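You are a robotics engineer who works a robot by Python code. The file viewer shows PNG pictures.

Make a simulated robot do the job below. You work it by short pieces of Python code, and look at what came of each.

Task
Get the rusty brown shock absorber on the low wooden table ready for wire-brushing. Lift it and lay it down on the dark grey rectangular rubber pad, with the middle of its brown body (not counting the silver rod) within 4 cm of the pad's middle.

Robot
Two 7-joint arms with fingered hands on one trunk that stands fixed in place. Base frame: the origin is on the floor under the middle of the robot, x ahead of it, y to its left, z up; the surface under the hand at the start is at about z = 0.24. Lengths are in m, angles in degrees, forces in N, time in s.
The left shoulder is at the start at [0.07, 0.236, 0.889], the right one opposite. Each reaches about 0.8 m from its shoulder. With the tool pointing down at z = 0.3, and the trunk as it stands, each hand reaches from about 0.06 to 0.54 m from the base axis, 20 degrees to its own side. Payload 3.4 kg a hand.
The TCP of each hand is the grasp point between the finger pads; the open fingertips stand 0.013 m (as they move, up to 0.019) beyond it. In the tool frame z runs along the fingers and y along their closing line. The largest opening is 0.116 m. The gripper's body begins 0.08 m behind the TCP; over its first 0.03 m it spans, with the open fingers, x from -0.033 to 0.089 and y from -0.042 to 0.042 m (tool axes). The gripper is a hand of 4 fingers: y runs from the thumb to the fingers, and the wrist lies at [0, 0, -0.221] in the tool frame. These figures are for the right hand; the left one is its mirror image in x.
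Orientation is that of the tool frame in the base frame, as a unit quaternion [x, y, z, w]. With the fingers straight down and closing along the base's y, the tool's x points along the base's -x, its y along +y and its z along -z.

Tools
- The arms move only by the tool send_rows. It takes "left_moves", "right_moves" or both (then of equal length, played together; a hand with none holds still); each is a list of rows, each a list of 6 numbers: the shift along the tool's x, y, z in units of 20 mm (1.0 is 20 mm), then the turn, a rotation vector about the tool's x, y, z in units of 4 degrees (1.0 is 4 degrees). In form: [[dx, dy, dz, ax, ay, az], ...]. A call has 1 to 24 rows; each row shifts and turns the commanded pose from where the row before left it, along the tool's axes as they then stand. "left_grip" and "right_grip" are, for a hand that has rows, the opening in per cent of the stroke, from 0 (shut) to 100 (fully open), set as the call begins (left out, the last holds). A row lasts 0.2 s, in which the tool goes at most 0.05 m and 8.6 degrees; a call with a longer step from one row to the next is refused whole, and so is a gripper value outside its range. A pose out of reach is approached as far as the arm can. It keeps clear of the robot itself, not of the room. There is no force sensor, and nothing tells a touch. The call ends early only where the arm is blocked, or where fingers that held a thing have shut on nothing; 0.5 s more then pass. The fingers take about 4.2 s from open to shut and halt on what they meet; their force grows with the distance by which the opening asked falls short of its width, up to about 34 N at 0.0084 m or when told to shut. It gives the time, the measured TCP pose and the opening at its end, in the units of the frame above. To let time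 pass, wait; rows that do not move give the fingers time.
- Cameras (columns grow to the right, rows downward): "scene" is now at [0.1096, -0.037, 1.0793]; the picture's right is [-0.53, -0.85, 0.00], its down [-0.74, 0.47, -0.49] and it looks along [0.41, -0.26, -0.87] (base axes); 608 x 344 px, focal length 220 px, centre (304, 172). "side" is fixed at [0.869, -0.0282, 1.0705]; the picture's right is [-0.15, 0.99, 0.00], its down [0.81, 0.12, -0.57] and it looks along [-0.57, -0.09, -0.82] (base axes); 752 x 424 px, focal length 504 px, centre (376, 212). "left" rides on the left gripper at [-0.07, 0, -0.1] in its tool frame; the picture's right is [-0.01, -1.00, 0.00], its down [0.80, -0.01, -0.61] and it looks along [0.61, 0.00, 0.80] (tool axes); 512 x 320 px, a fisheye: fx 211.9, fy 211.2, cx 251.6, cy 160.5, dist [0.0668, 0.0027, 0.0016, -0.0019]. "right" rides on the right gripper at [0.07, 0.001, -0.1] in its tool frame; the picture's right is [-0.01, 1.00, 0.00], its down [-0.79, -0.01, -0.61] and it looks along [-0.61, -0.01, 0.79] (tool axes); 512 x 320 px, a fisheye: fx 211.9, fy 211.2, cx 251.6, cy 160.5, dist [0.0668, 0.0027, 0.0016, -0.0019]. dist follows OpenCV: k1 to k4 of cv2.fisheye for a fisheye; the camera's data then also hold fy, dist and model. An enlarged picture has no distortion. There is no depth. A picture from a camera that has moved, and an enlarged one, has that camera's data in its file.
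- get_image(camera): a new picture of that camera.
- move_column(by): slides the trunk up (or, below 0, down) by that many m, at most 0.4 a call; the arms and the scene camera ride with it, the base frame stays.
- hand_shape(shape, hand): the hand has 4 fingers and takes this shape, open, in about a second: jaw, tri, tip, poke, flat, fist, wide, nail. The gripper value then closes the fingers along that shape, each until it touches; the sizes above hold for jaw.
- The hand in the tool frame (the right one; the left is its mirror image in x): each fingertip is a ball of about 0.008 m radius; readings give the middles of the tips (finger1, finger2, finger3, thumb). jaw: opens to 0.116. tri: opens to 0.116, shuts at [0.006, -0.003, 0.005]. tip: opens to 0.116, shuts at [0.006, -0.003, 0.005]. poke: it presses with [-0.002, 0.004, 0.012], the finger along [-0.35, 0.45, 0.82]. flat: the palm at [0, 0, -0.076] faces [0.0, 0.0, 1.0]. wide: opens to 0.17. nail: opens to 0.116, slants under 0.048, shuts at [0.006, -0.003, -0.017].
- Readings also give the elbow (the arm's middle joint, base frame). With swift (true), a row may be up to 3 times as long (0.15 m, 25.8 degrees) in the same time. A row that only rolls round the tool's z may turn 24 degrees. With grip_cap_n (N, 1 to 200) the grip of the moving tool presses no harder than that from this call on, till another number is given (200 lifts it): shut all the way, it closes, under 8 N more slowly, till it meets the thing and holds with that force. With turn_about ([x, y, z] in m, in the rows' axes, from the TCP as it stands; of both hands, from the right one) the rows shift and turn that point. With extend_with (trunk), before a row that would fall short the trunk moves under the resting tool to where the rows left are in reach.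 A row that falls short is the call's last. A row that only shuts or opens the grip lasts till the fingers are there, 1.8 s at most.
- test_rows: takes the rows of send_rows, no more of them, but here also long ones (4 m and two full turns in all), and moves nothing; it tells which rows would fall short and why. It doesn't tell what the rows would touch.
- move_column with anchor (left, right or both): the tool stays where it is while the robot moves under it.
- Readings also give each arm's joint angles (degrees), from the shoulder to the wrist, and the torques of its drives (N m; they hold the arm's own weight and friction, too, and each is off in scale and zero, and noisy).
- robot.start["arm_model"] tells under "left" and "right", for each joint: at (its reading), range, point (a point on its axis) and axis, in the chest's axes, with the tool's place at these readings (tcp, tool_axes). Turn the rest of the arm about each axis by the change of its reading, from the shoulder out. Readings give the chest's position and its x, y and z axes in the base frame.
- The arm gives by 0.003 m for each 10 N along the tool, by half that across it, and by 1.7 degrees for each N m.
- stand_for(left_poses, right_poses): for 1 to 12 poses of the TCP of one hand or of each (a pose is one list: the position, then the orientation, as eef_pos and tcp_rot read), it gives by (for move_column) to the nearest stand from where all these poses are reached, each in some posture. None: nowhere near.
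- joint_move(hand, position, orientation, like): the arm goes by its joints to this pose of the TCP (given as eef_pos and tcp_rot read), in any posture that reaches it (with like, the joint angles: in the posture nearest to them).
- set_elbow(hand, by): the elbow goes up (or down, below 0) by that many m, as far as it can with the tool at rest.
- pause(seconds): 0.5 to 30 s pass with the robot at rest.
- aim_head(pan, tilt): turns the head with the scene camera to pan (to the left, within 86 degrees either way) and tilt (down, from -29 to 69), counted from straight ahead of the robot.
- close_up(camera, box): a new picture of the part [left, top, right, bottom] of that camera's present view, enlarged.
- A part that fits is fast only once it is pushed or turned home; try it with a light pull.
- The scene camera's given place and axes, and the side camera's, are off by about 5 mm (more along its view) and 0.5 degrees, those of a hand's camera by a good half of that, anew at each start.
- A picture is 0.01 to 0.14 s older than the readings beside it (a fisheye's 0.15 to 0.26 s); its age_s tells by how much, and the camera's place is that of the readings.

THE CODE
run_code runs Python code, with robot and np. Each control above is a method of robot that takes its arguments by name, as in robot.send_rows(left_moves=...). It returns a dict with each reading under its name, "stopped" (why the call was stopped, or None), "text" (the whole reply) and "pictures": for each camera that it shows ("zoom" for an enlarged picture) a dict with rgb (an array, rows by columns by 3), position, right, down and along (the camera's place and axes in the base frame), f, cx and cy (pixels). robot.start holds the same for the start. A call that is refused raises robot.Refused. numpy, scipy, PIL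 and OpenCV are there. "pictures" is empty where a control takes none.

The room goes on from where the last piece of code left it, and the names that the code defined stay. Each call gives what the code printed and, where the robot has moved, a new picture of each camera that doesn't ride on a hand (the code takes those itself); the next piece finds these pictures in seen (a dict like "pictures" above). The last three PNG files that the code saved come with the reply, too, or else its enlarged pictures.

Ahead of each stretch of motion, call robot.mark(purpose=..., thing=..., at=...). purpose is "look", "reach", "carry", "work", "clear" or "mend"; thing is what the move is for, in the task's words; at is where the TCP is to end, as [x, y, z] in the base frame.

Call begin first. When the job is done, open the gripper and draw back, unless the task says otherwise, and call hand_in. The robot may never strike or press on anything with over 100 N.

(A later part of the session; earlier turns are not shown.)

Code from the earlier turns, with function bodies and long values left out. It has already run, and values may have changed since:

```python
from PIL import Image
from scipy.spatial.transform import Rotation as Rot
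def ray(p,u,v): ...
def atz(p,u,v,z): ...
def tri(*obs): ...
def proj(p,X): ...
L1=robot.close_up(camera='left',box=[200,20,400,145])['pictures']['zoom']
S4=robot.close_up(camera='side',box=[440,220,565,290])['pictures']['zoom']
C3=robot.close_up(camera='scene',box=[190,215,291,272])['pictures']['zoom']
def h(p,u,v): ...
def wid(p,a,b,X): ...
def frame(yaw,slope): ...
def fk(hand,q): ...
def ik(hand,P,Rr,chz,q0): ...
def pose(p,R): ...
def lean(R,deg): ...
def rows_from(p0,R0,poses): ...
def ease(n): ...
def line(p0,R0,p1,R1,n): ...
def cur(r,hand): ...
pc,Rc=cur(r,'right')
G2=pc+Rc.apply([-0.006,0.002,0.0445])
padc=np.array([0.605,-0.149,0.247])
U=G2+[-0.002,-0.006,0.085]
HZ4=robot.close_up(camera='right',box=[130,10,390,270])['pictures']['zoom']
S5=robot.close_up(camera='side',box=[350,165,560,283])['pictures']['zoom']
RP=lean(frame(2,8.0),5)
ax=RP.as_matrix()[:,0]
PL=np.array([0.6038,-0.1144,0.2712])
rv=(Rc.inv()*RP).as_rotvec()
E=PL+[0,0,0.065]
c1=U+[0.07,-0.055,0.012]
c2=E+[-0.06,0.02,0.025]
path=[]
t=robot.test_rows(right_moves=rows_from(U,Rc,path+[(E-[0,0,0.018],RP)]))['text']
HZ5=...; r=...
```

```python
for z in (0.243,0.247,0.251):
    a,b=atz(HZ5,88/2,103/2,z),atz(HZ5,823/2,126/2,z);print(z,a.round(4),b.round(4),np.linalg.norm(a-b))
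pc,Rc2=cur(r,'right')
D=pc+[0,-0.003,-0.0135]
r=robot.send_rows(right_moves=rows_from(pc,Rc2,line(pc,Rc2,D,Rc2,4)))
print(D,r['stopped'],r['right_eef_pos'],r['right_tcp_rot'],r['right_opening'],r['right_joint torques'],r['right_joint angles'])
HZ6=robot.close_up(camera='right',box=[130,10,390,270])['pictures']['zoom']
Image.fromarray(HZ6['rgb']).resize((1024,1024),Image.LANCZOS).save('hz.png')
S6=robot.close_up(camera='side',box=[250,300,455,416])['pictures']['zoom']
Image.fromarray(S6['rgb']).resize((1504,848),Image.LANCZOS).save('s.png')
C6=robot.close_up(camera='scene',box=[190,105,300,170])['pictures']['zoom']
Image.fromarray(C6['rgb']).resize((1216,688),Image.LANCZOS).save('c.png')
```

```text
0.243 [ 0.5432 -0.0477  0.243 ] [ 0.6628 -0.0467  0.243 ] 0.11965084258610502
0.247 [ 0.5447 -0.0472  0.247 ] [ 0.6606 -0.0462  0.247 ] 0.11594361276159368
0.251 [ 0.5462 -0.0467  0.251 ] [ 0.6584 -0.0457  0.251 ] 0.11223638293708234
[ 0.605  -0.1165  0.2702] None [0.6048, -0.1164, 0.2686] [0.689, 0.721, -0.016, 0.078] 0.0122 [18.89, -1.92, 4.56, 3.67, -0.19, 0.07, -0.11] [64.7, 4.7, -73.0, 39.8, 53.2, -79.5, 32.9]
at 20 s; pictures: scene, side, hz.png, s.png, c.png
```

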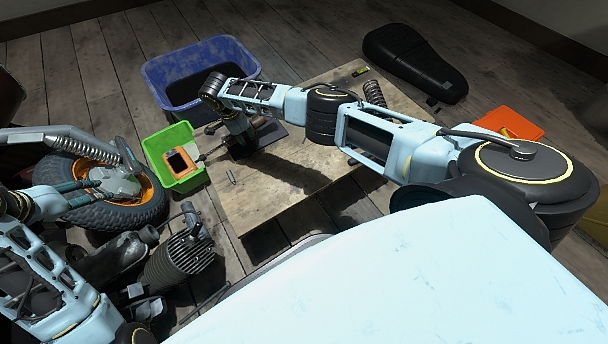

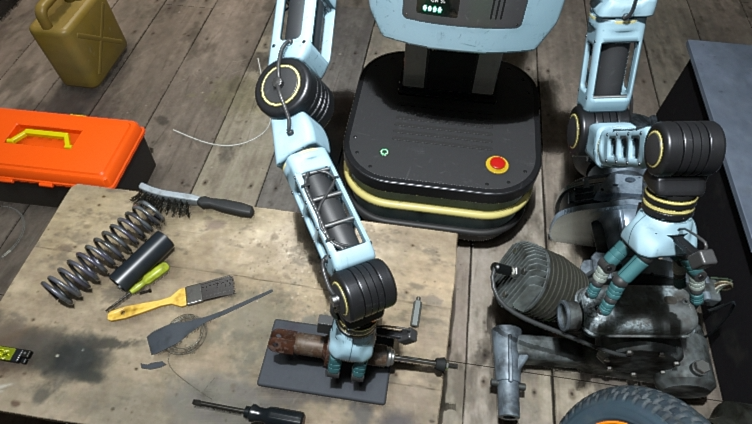

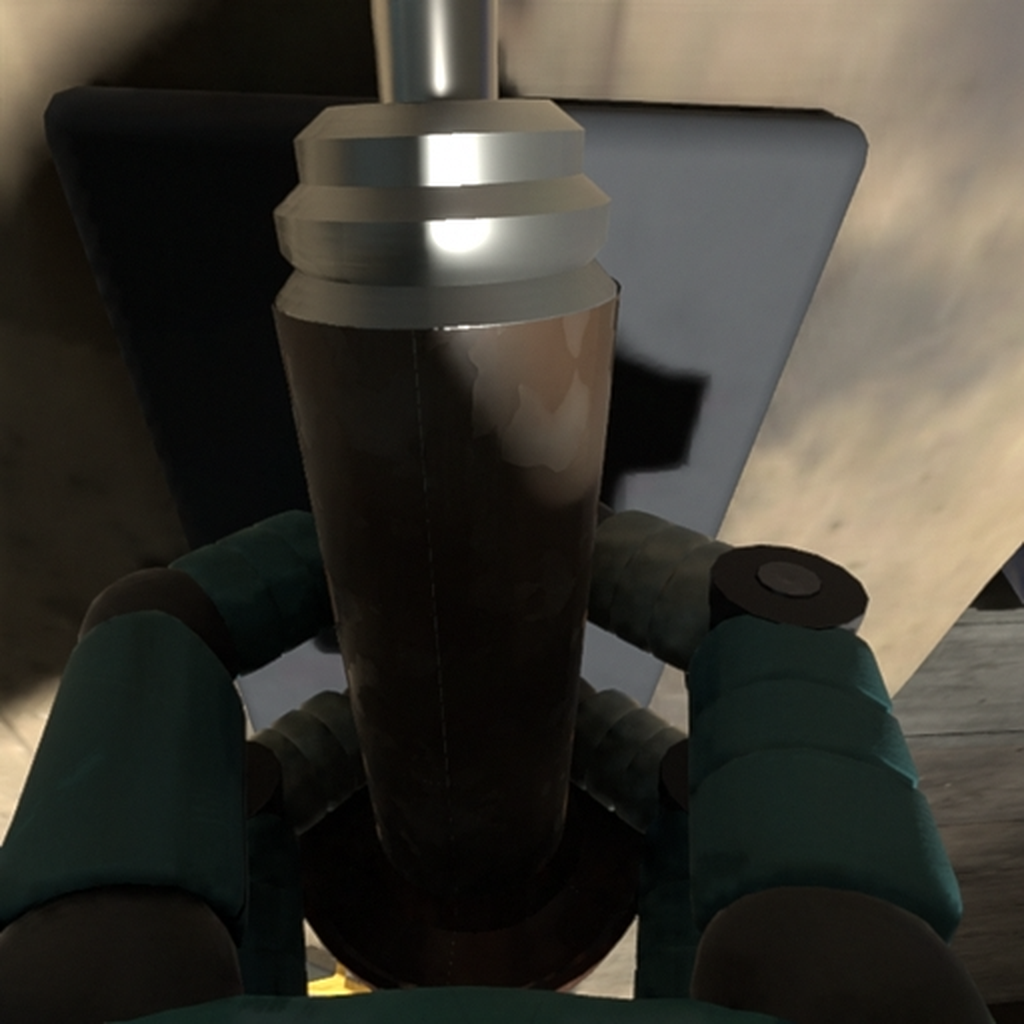

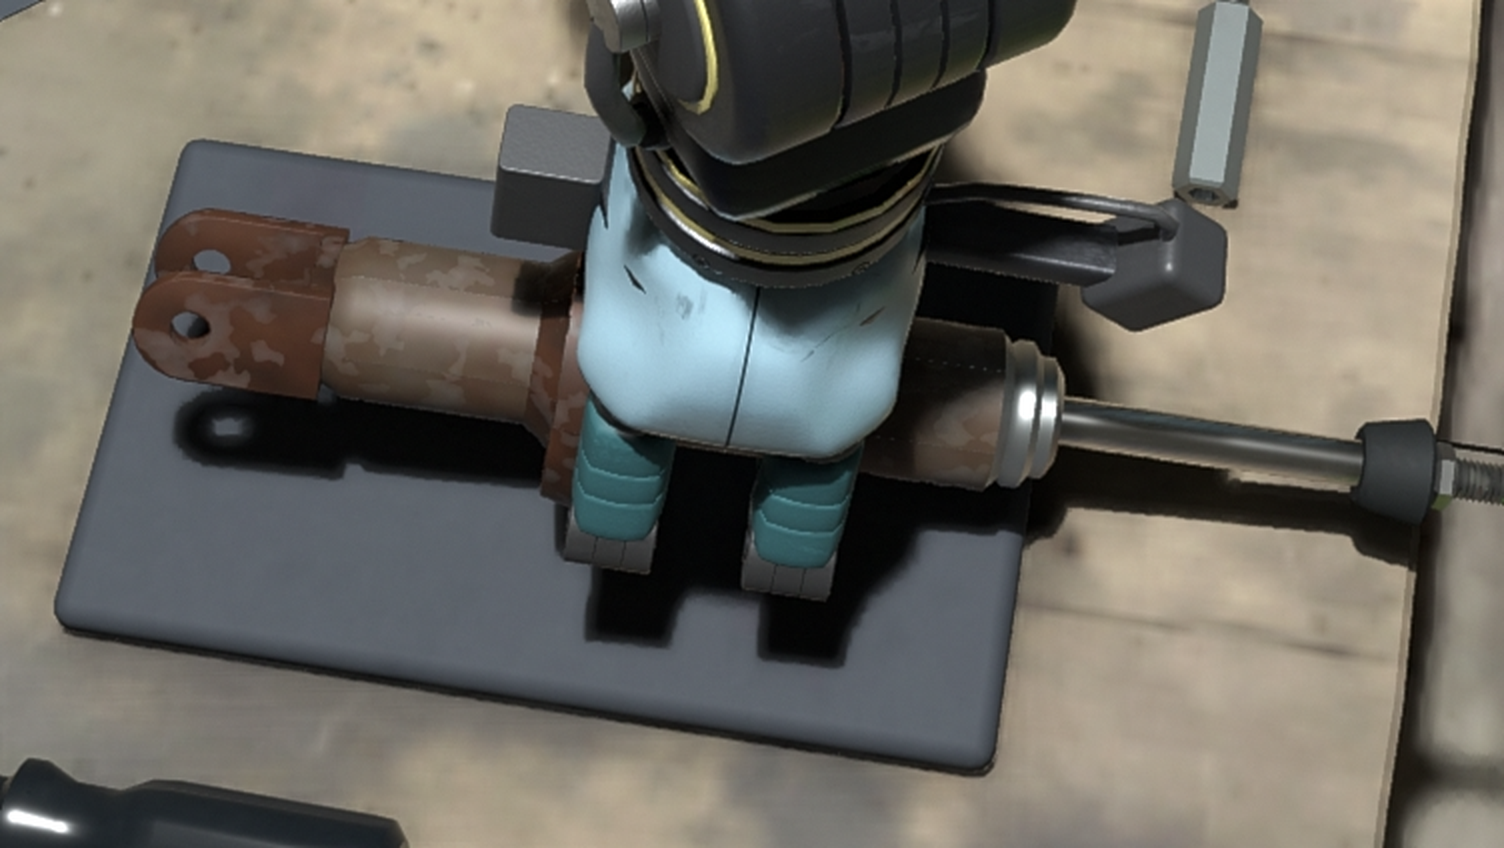

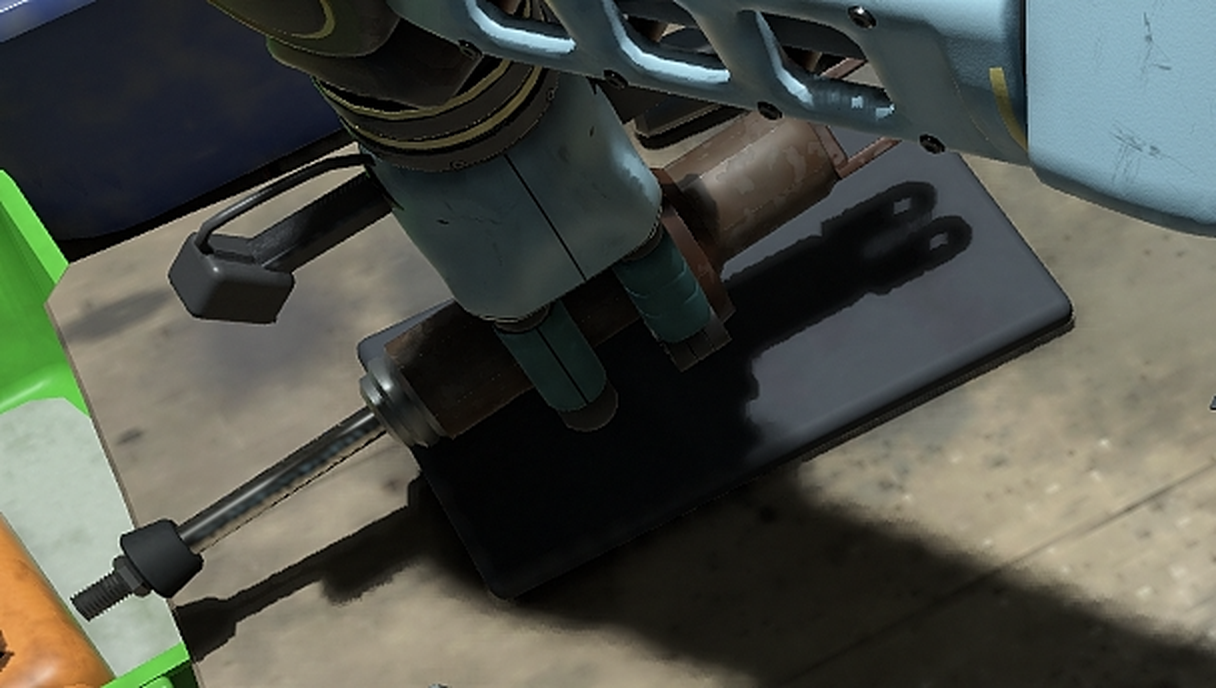

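```python
print(r['text'])
pc,Rc2=cur(r,'right')
def circ(p,a,b,dia):
    w=np.hypot(a[0]-b[0],a[1]-b[1])/2;dep=dia*p['f']/w
    o,d=ray(p,(a[0]+b[0])/4,(a[1]+b[1])/4);return o+d*dep/(d@p['along'])
for nm,p,A,B,dia,pp in [('collar now',HZ6,(297,885),(645,875),0.064,pc),('end now',HZ6,(273,307),(621,288),0.033,pc),('collar before',HZ5,(338,755),(616,752),0.064,np.array([0.605,-0.1135,0.2837])),('end before',HZ5,(362,346),(590,342),0.033,np.array([0.605,-0.1135,0.2837]))]:
    X=circ(p,A,B,dia);print(nm,X.round(4),Rc2.inv().apply(X-pp).round(4))
print('rod root',tri(h(S6,1060,420),h(C6,380,415)))
print('bump start',tri(h(S6,1358,463),h(C6,188,538)))
print('bump end',tri(h(S6,1428,472),h(C6,143,565)))
print('clevis end',tri(h(S6,335,315),h(C6,815,140)))
print('pad corners',tri(h(S6,186,140),h(C6,1076,314)),tri(h(S6,995,768),h(C6,354,342)))
print('table edge',atz(S6,1432/2,420/2,0.24),atz(S6,1412/2,570/2,0.24),atz(C6,140/2,520/2,0.24))
```

```text
time: 20.2
left_eef_pos: [0.5, 0.2997, 0.4173]
left_tcp_rot: [-0.128, 0.966, 0.029, 0.222]
left_opening: 0.116
left_shape: jaw
left_fingertips: [[-0.0193, 0.0655, 0.0051], [0.0195, 0.0667, 0.0049], [0.0195, -0.065, 0.0044], [-0.0187, -0.0653, 0.0053]]
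left_joint angles: [16.9, 6.3, 4.3, 120.1, 0.4, -111.8, 100.5]
left_joint torques: [5.62, 2.0, 0.46, 2.86, -0.15, 0.46, -0.07]
left_elbow: [0.1761, 0.2658, 0.4153]
right_eef_pos: [0.6048, -0.1164, 0.2686]
right_tcp_rot: [0.689, 0.721, -0.016, 0.078]
right_opening: 0.0122
right_shape: jaw
right_fingertips: [[0.0186, 0.0042, -0.0015], [-0.0194, 0.0037, 0.0001], [-0.0195, -0.0051, -0.0003], [0.0187, -0.006, 0.0015]]
right_joint angles: [64.7, 4.7, -73.0, 39.8, 53.2, -79.5, 32.9]
right_joint torques: [18.89, -1.92, 4.56, 3.67, -0.19, 0.07, -0.11]
right_elbow: [0.3216, -0.2307, 0.5564]
right joints allow a turn about the tool's z of: [140.0, -200.0]
trunk travel left (down, up): [-0.172, 0.768]
chest position: [0.0026, -0.0002, 0.6662]
chest axes: [[1.0, 0.0, -0.004], [0.0, 1.0, -0.0003], [0.004, 0.0003, 1.0]]
head pan, tilt: [-32.3, 60.8]
collar now [ 0.6009 -0.1523  0.3117] [-0.0411 -0.0021 -0.0382]
end now [ 0.5958 -0.0567  0.2953] [ 0.0559 -0.0036 -0.035 ]
collar before [ 0.6048 -0.1573  0.2935] [-0.0447 -0.0016 -0.004 ]
end before [ 0.6012 -0.0687  0.2806] [ 0.0449 -0.0018 -0.0031]
rod root (array([ 0.6005, -0.0408,  0.285 ]), [0.002, 0.002])
bump start (array([0.597 , 0.0246, 0.2752]), [0.0018, 0.0018])
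bump end (array([0.5962, 0.0396, 0.2737]), [0.0021, 0.0021])
clevis end (array([ 0.6083, -0.1962,  0.3071]), [0.0015, 0.0015])
pad corners (array([ 0.5507, -0.2538,  0.2451]), [0.0003, 0.0003]) (array([ 0.665 , -0.0453,  0.2473]), [0.0019, 0.0019])
table edge [0.57243313 0.04474322 0.24      ] [0.60713529 0.04273281 0.24      ] [0.64104779 0.03671937 0.24      ]
at 20 s; pictures: none, as the robot has not moved
```

```python
D2=D+[0.001,-0.009,0.0015]
robot.mark(purpose="carry",thing="rusty brown shock absorber",at=[float(x) for x in D2])
r=robot.send_rows(right_moves=rows_from(D,Rc2,line(D,Rc2,D2,Rc2,2)))
print(r['stopped'],r['right_eef_pos'],r['right_opening'],r['right_fingertips'])
for g in (15,25):
    r=robot.send_rows(right_moves=[[0]*6],right_grip=g)
    print(g,r['time'],r['stopped'],r['right_eef_pos'],r['right_opening'],r['right_fingertips'],r['right_joint torques'])
def pics():
    global HZ,SZ,CZ
    HZ=robot.close_up(camera='right',box=[130,10,390,270])['pictures']['zoom']
    Image.fromarray(HZ['rgb']).resize((1024,1024),Image.LANCZOS).save('hz.png')
    SZ=robot.close_up(camera='side',box=[245,300,450,416])['pictures']['zoom']
    Image.fromarray(SZ['rgb']).resize((1504,848),Image.LANCZOS).save('s.png')
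    CZ=robot.close_up(camera='scene',box=[190,105,300,170])['pictures']['zoom']
    Image.fromarray(CZ['rgb']).resize((1216,688),Image.LANCZOS).save('c.png')
pics()
```

```text
None [0.6057, -0.1261, 0.2691] 0.0119 [[0.0186, 0.0042, -0.0015], [-0.0194, 0.0037, 0.0001], [-0.0195, -0.0051, -0.0003], [0.0187, -0.006, 0.0015]]
15 22.7 None [0.6061, -0.1249, 0.2674] 0.0168 [[0.0187, 0.0078, 0.0001], [-0.0194, 0.0086, -0.0002], [-0.0191, -0.0097, 0.0007], [0.0196, -0.0096, 0.0014]] [19.08, -1.64, 4.49, 3.27, -0.2, 0.01, -0.1]
25 23.7 None [0.6064, -0.1248, 0.2714] 0.0308 [[0.0188, 0.0234, 0.0053], [-0.0197, 0.0264, 0.0046], [-0.0193, -0.0236, 0.0046], [0.0193, -0.024, 0.0059]] [14.57, -1.52, 3.09, 1.61, -0.23, 0.17, -0.07]
at 24 s; pictures: scene, side, hz.png, s.png, c.png
```

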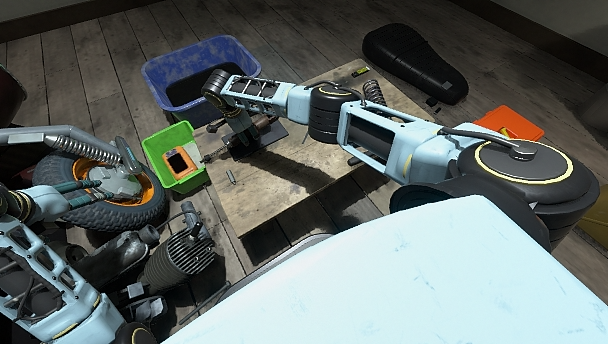

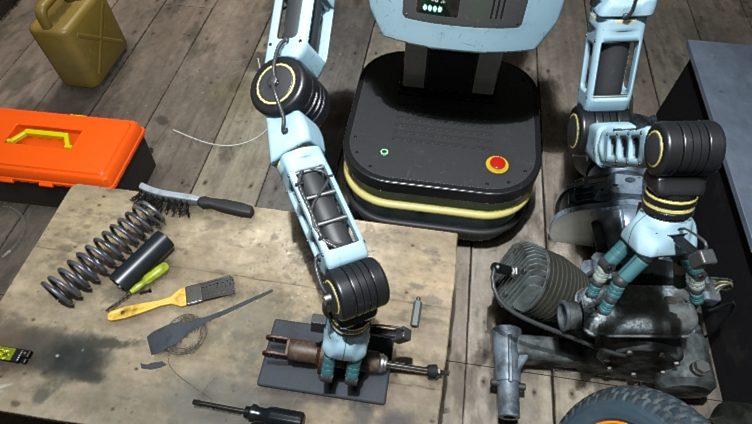

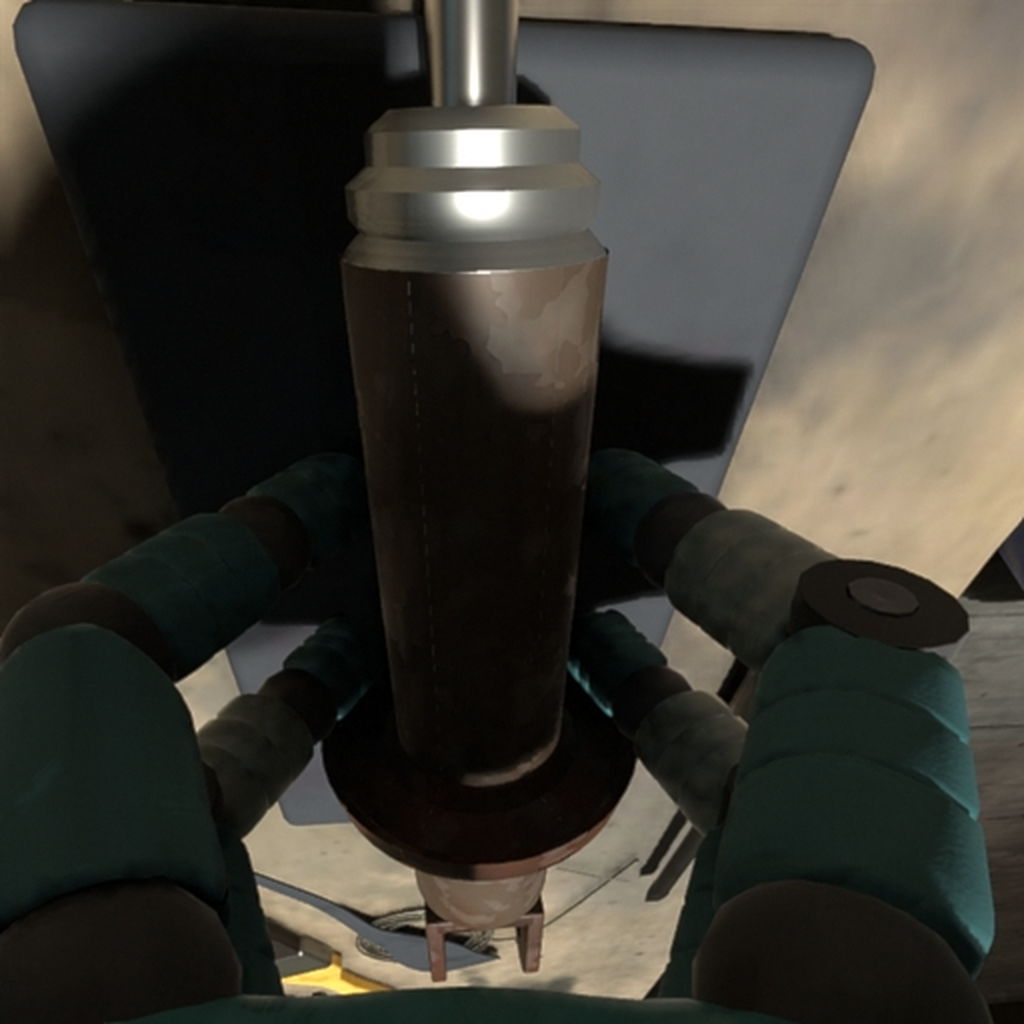

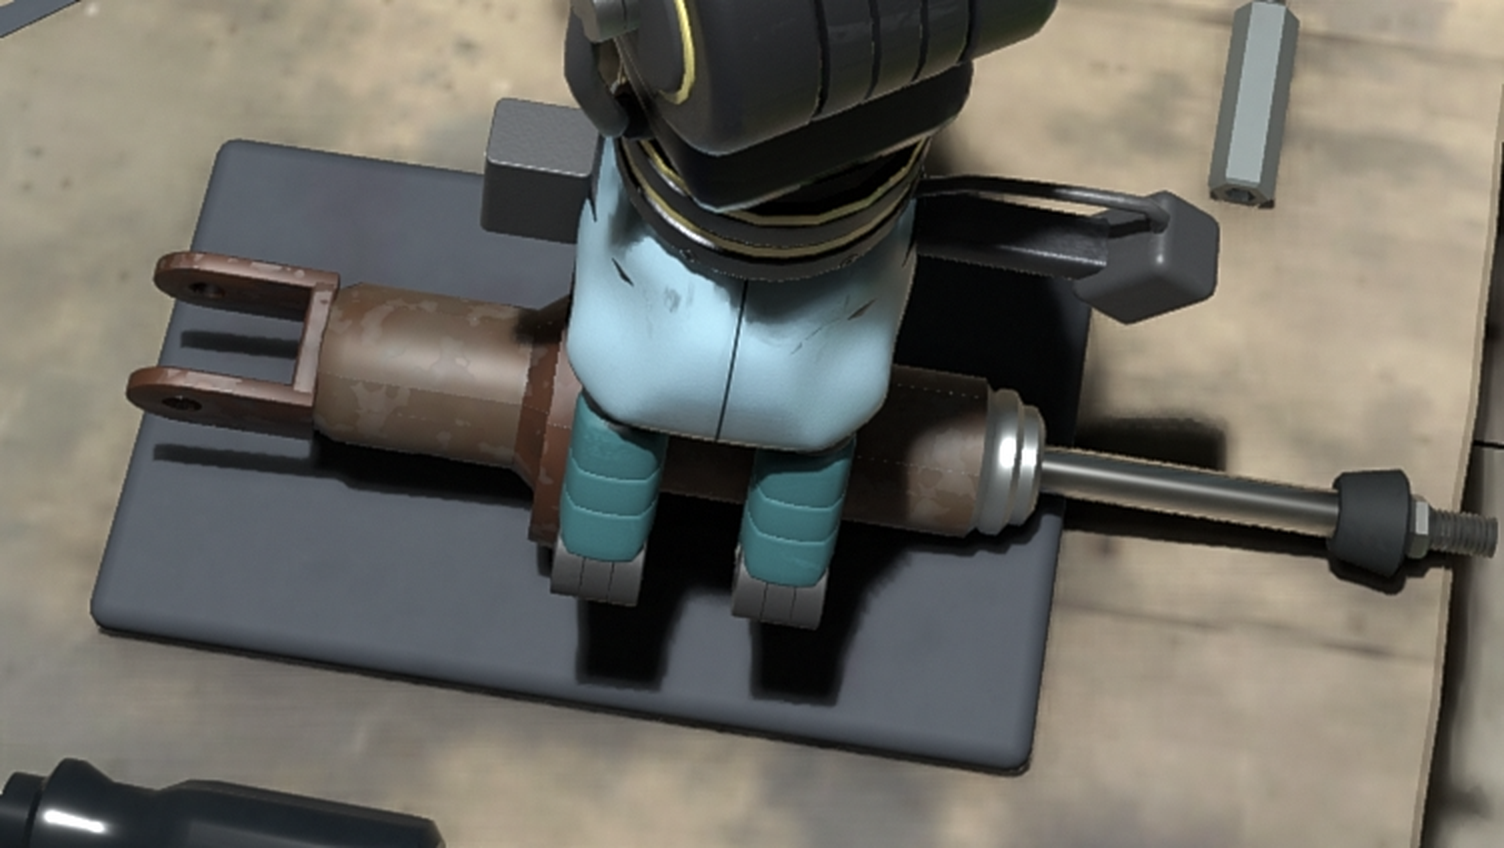

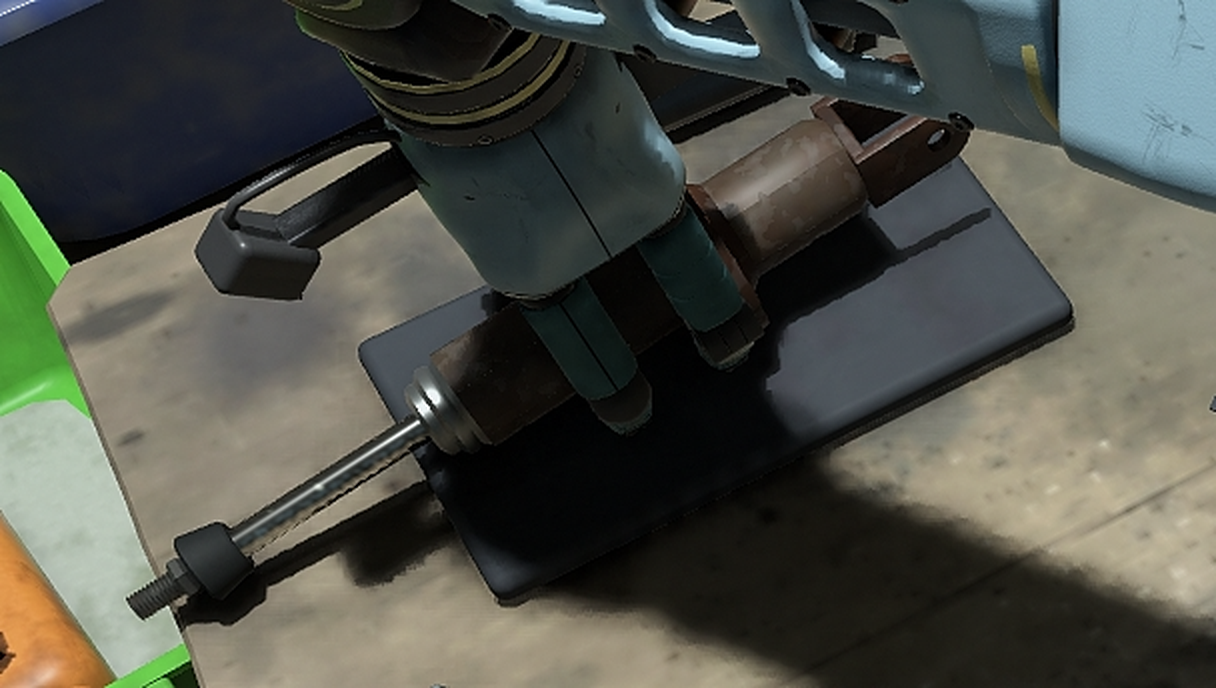

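```python
print(circ(HZ,(321,752),(637,748),0.064),circ(HZ,(341,260),(609,252),0.033))
robot.mark(purpose="clear",thing="rusty brown shock absorber",at=[float(x) for x in D2])
for g in (30,42):
    r=robot.send_rows(right_moves=[[0]*6],right_grip=g)
    print(g,r['time'],r['stopped'],r['right_eef_pos'],r['right_opening'],r['right_fingertips'],r['right_joint torques'])
pics()
```

```text
[ 0.60621398 -0.15283406  0.290611  ] [ 0.60234588 -0.06665188  0.27535061]
30 24.8 None [0.6064, -0.1254, 0.2698] 0.0351 [[0.0188, 0.0253, 0.0052], [-0.0189, 0.0245, 0.0035], [-0.0189, -0.0251, 0.0059], [0.0173, -0.0247, 0.0034]] [14.3, -1.14, 3.1, 1.83, 0.02, -0.26, -0.2]
42 25.5 None [0.6059, -0.1248, 0.2717] 0.0512 [[0.0188, 0.0323, 0.0054], [-0.0188, 0.0349, 0.0049], [-0.0183, -0.0319, 0.0046], [0.0183, -0.0351, 0.0047]] [12.81, -2.15, 2.61, 1.88, 0.25, -0.31, -0.18]
at 25 s; pictures: scene, side, hz.png, s.png, c.png
```

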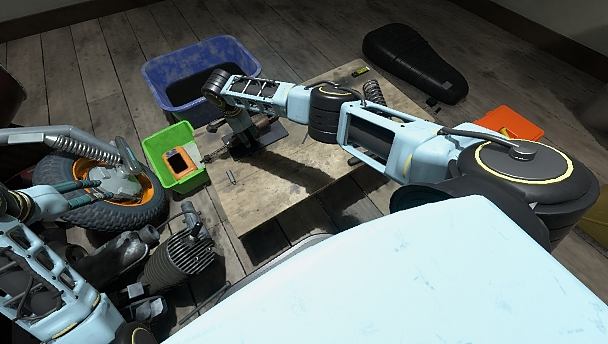

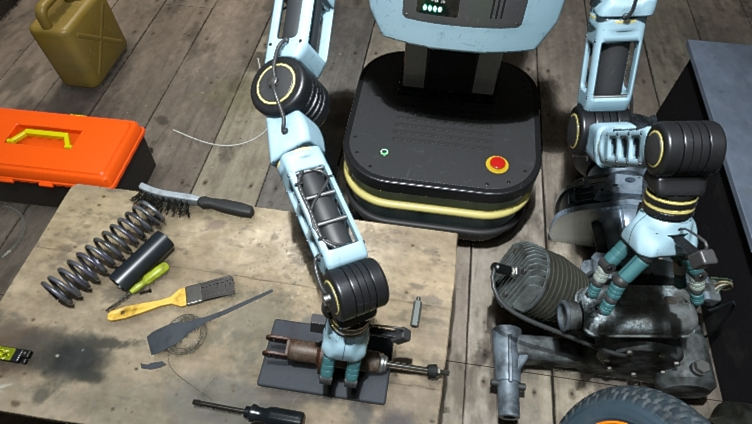

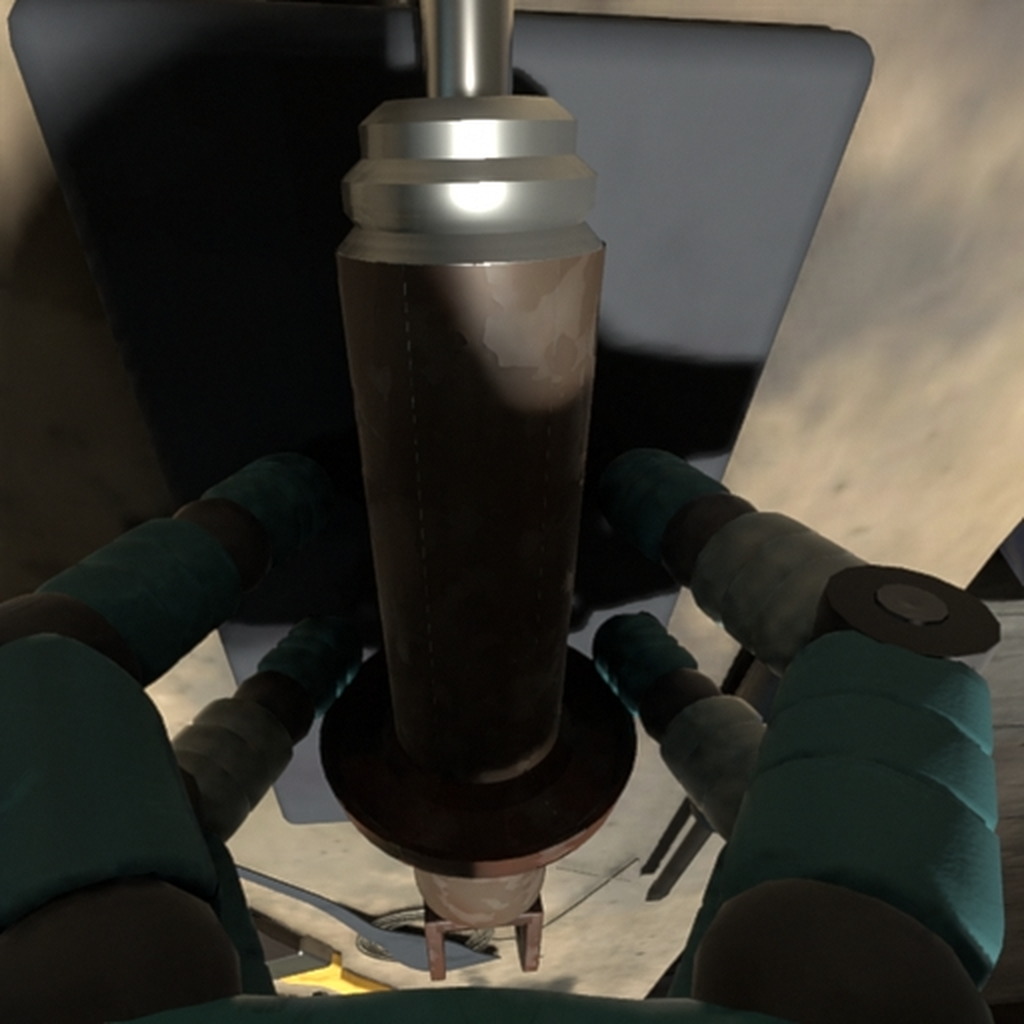

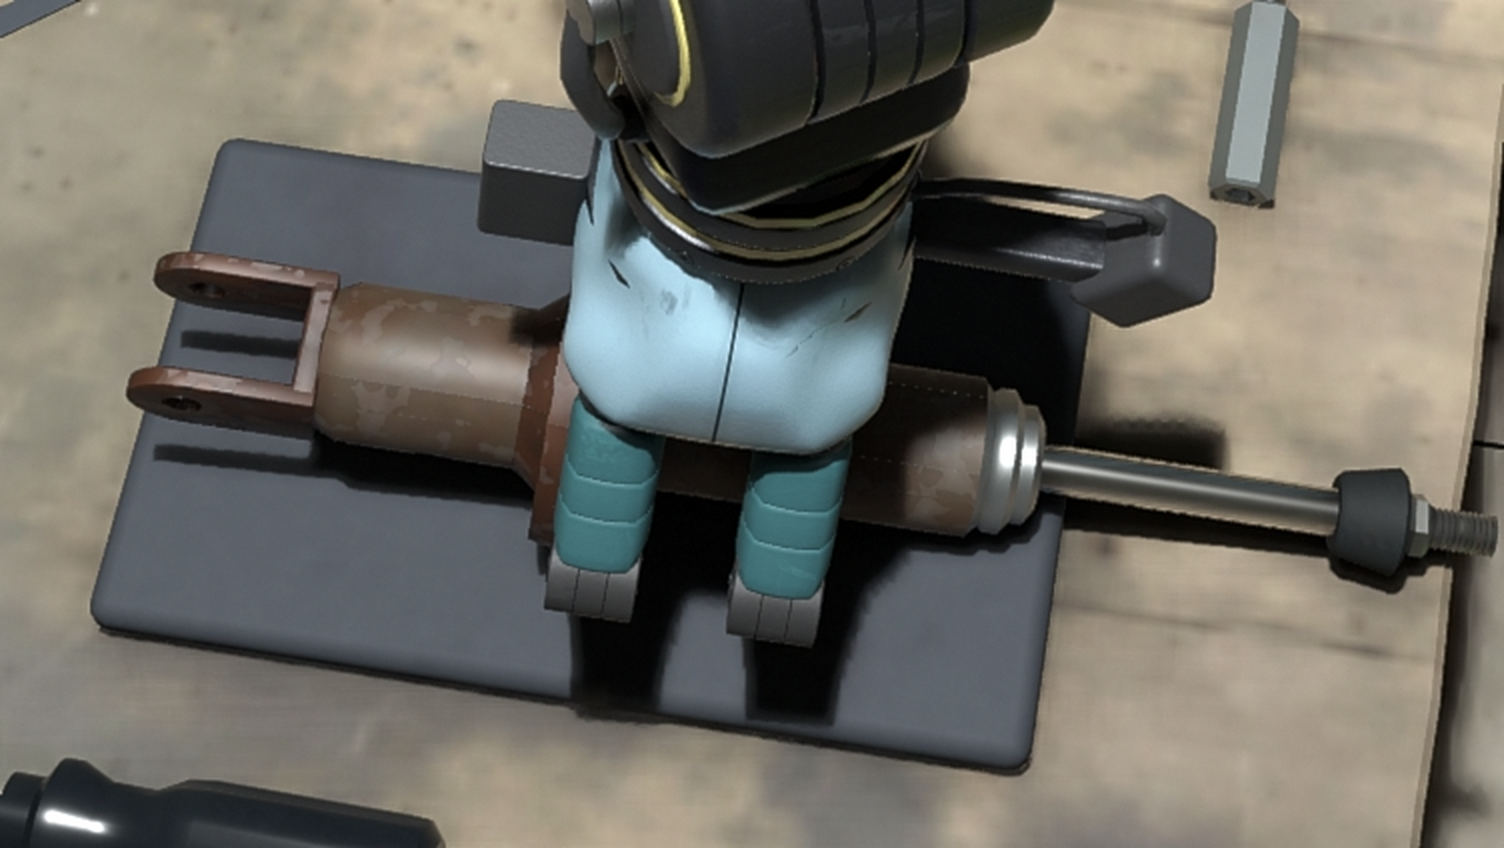

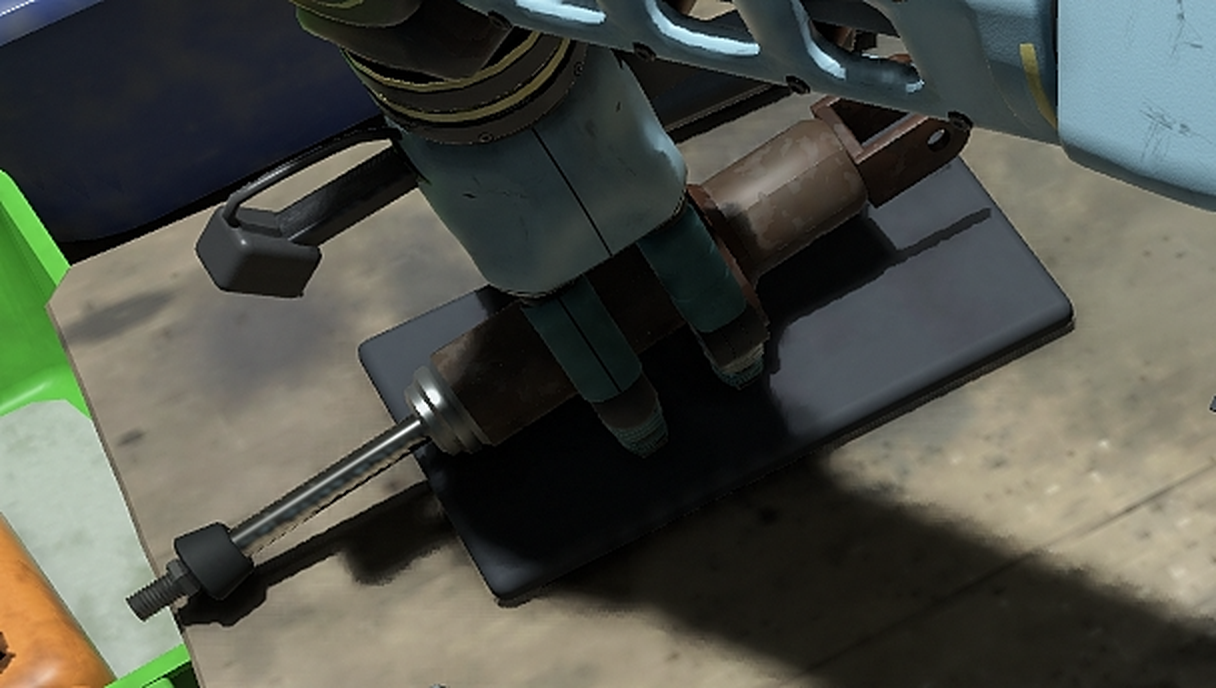

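```python
offs=[[0.002,0,-0.001],[0.005,0,-0.003],[0.007,0,-0.008],[0.008,0,-0.018],[0.008,0,-0.035],[0.008,0,-0.058],[0.006,-0.002,-0.083],[0.003,-0.007,-0.108],[0,-0.014,-0.128],[-0.002,-0.02,-0.14]]
path=[(D2+Rc2.apply(o),Rc2) for o in offs]
rows=rows_from(D2,Rc2,path)
t=robot.test_rows(right_moves=rows)['text'];print(t)
if t.startswith('every row'):
    robot.mark(purpose="clear",thing="rusty brown shock absorber",at=[float(x) for x in path[-1][0]])
    r=robot.send_rows(right_moves=rows,right_grip=100)
    print(r['time'],r['stopped'],r['right_eef_pos'],r['right_opening'])
pics()
```

```text
every row is in reach
right fingertips at the last pose, as now bent (base frame): [[0.605, -0.09, 0.402], [0.608, -0.128, 0.407], [0.542, -0.131, 0.401], [0.538, -0.094, 0.397]]
28.0 None [0.573, -0.1099, 0.4054] 0.1158
at 28 s; pictures: scene, side, hz.png, s.png, c.png
```

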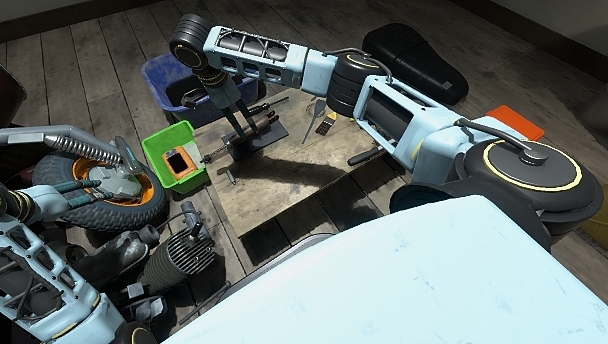

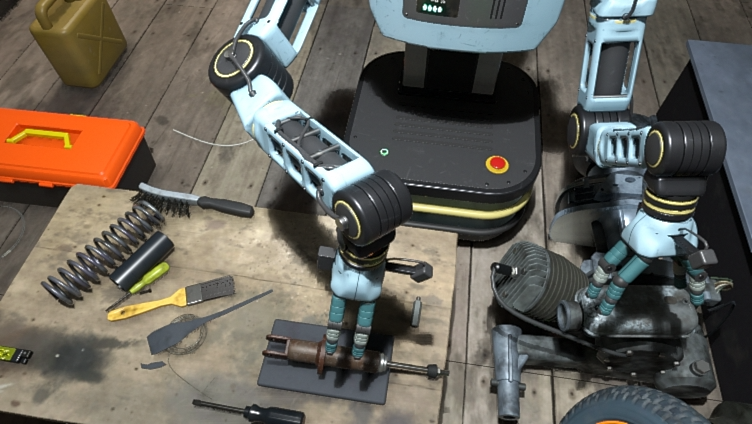

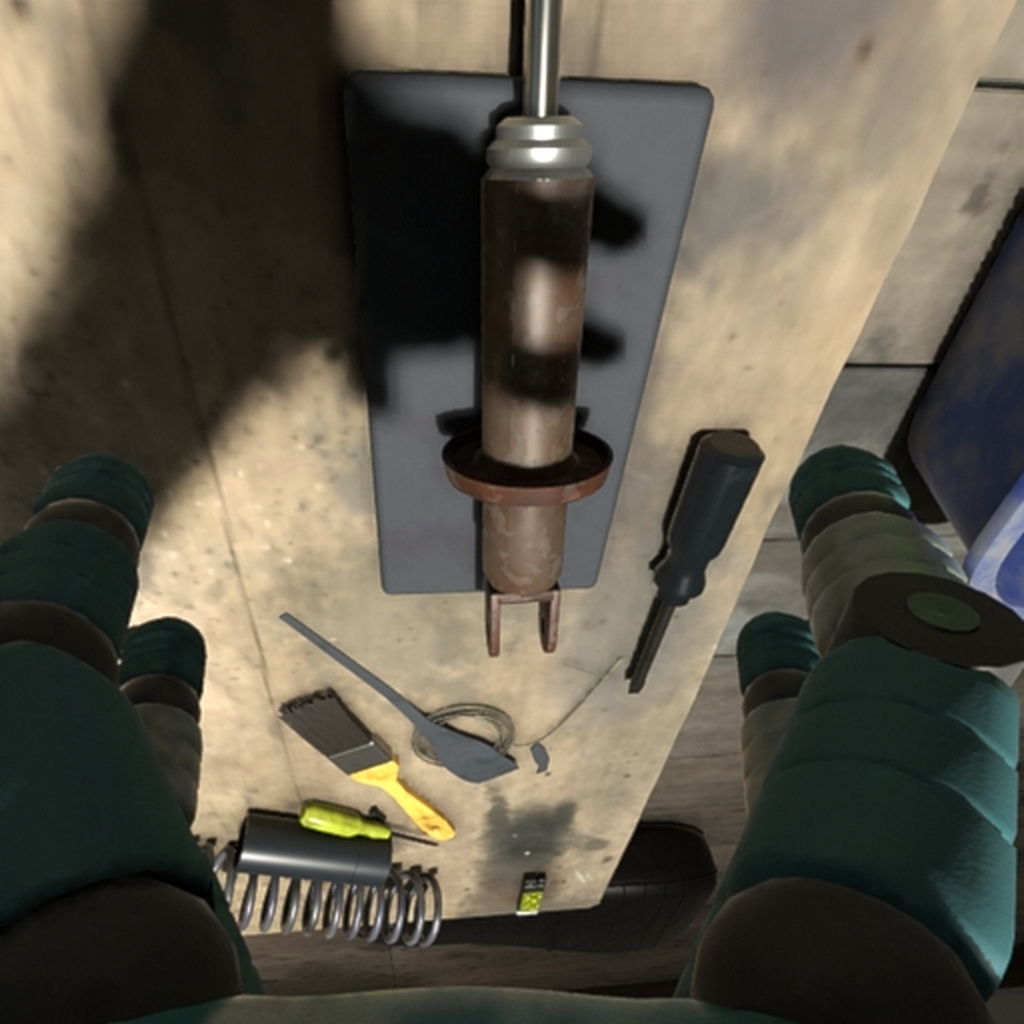

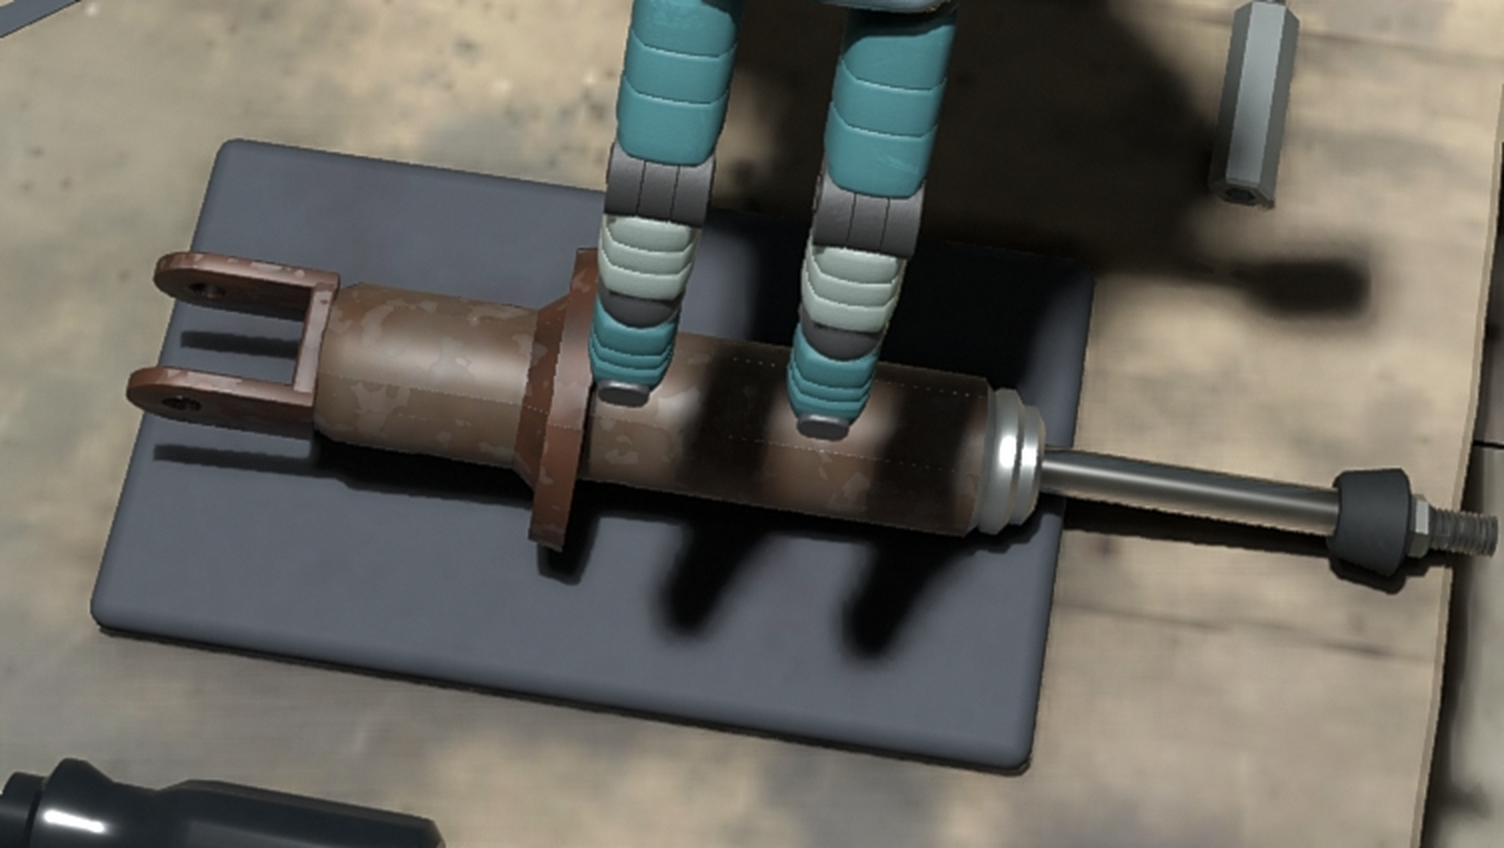

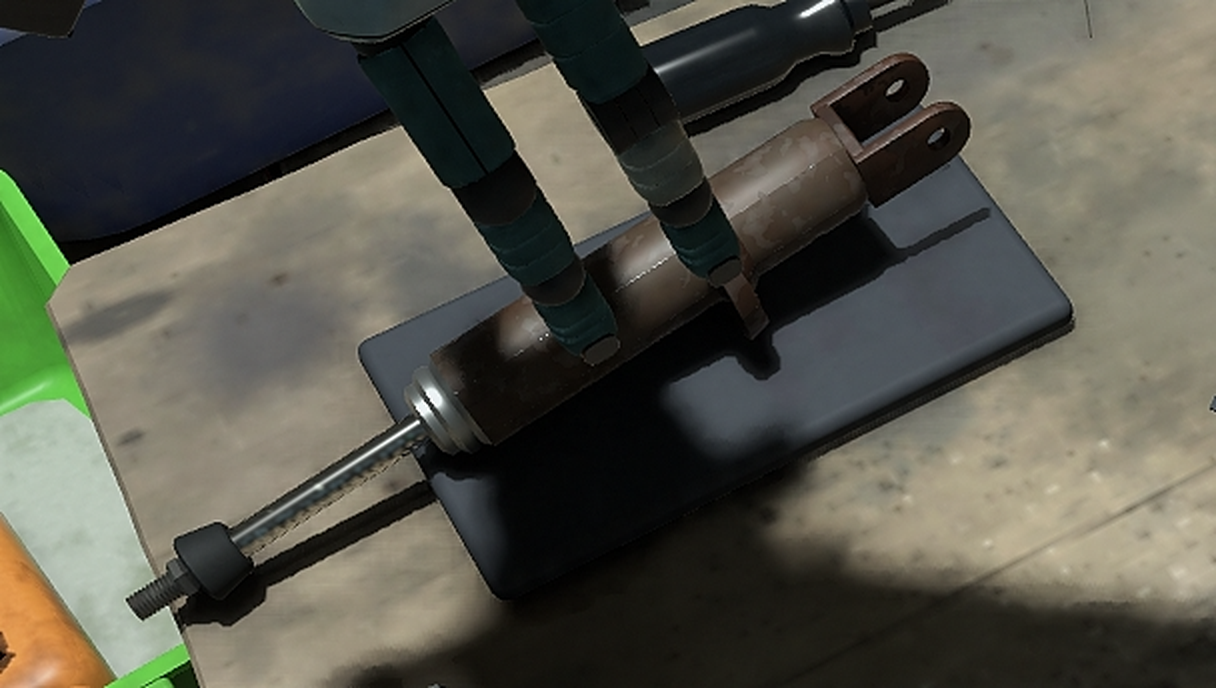

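```python
e1=tri(h(SZ,978,457),h(CZ,462,398))[0]
e2=tri(h(SZ,325,360),h(CZ,838,163))[0]
e3=tri(h(SZ,141,333),h(CZ,948,98))[0]
pm=(tri(h(SZ,222,140),h(CZ,1076,314))[0]+tri(h(SZ,1030,768),h(CZ,354,342))[0])/2
print(e1,e2,e3,pm)
print('with fork',((e1+e3)/2-pm).round(4),'tube only',((e1+e2)/2-pm).round(4))
```

```text
[ 0.6071 -0.0654  0.2692] [ 0.6136 -0.2058  0.2884] [ 0.615  -0.2467  0.293 ] [ 0.608  -0.1497  0.2466]
with fork [ 0.003  -0.0063  0.0345] tube only [0.0023 0.0141 0.0322]
at 28 s; pictures: none, as the robot has not moved
```

Request:
hand_in()

```text
Handed in.
```

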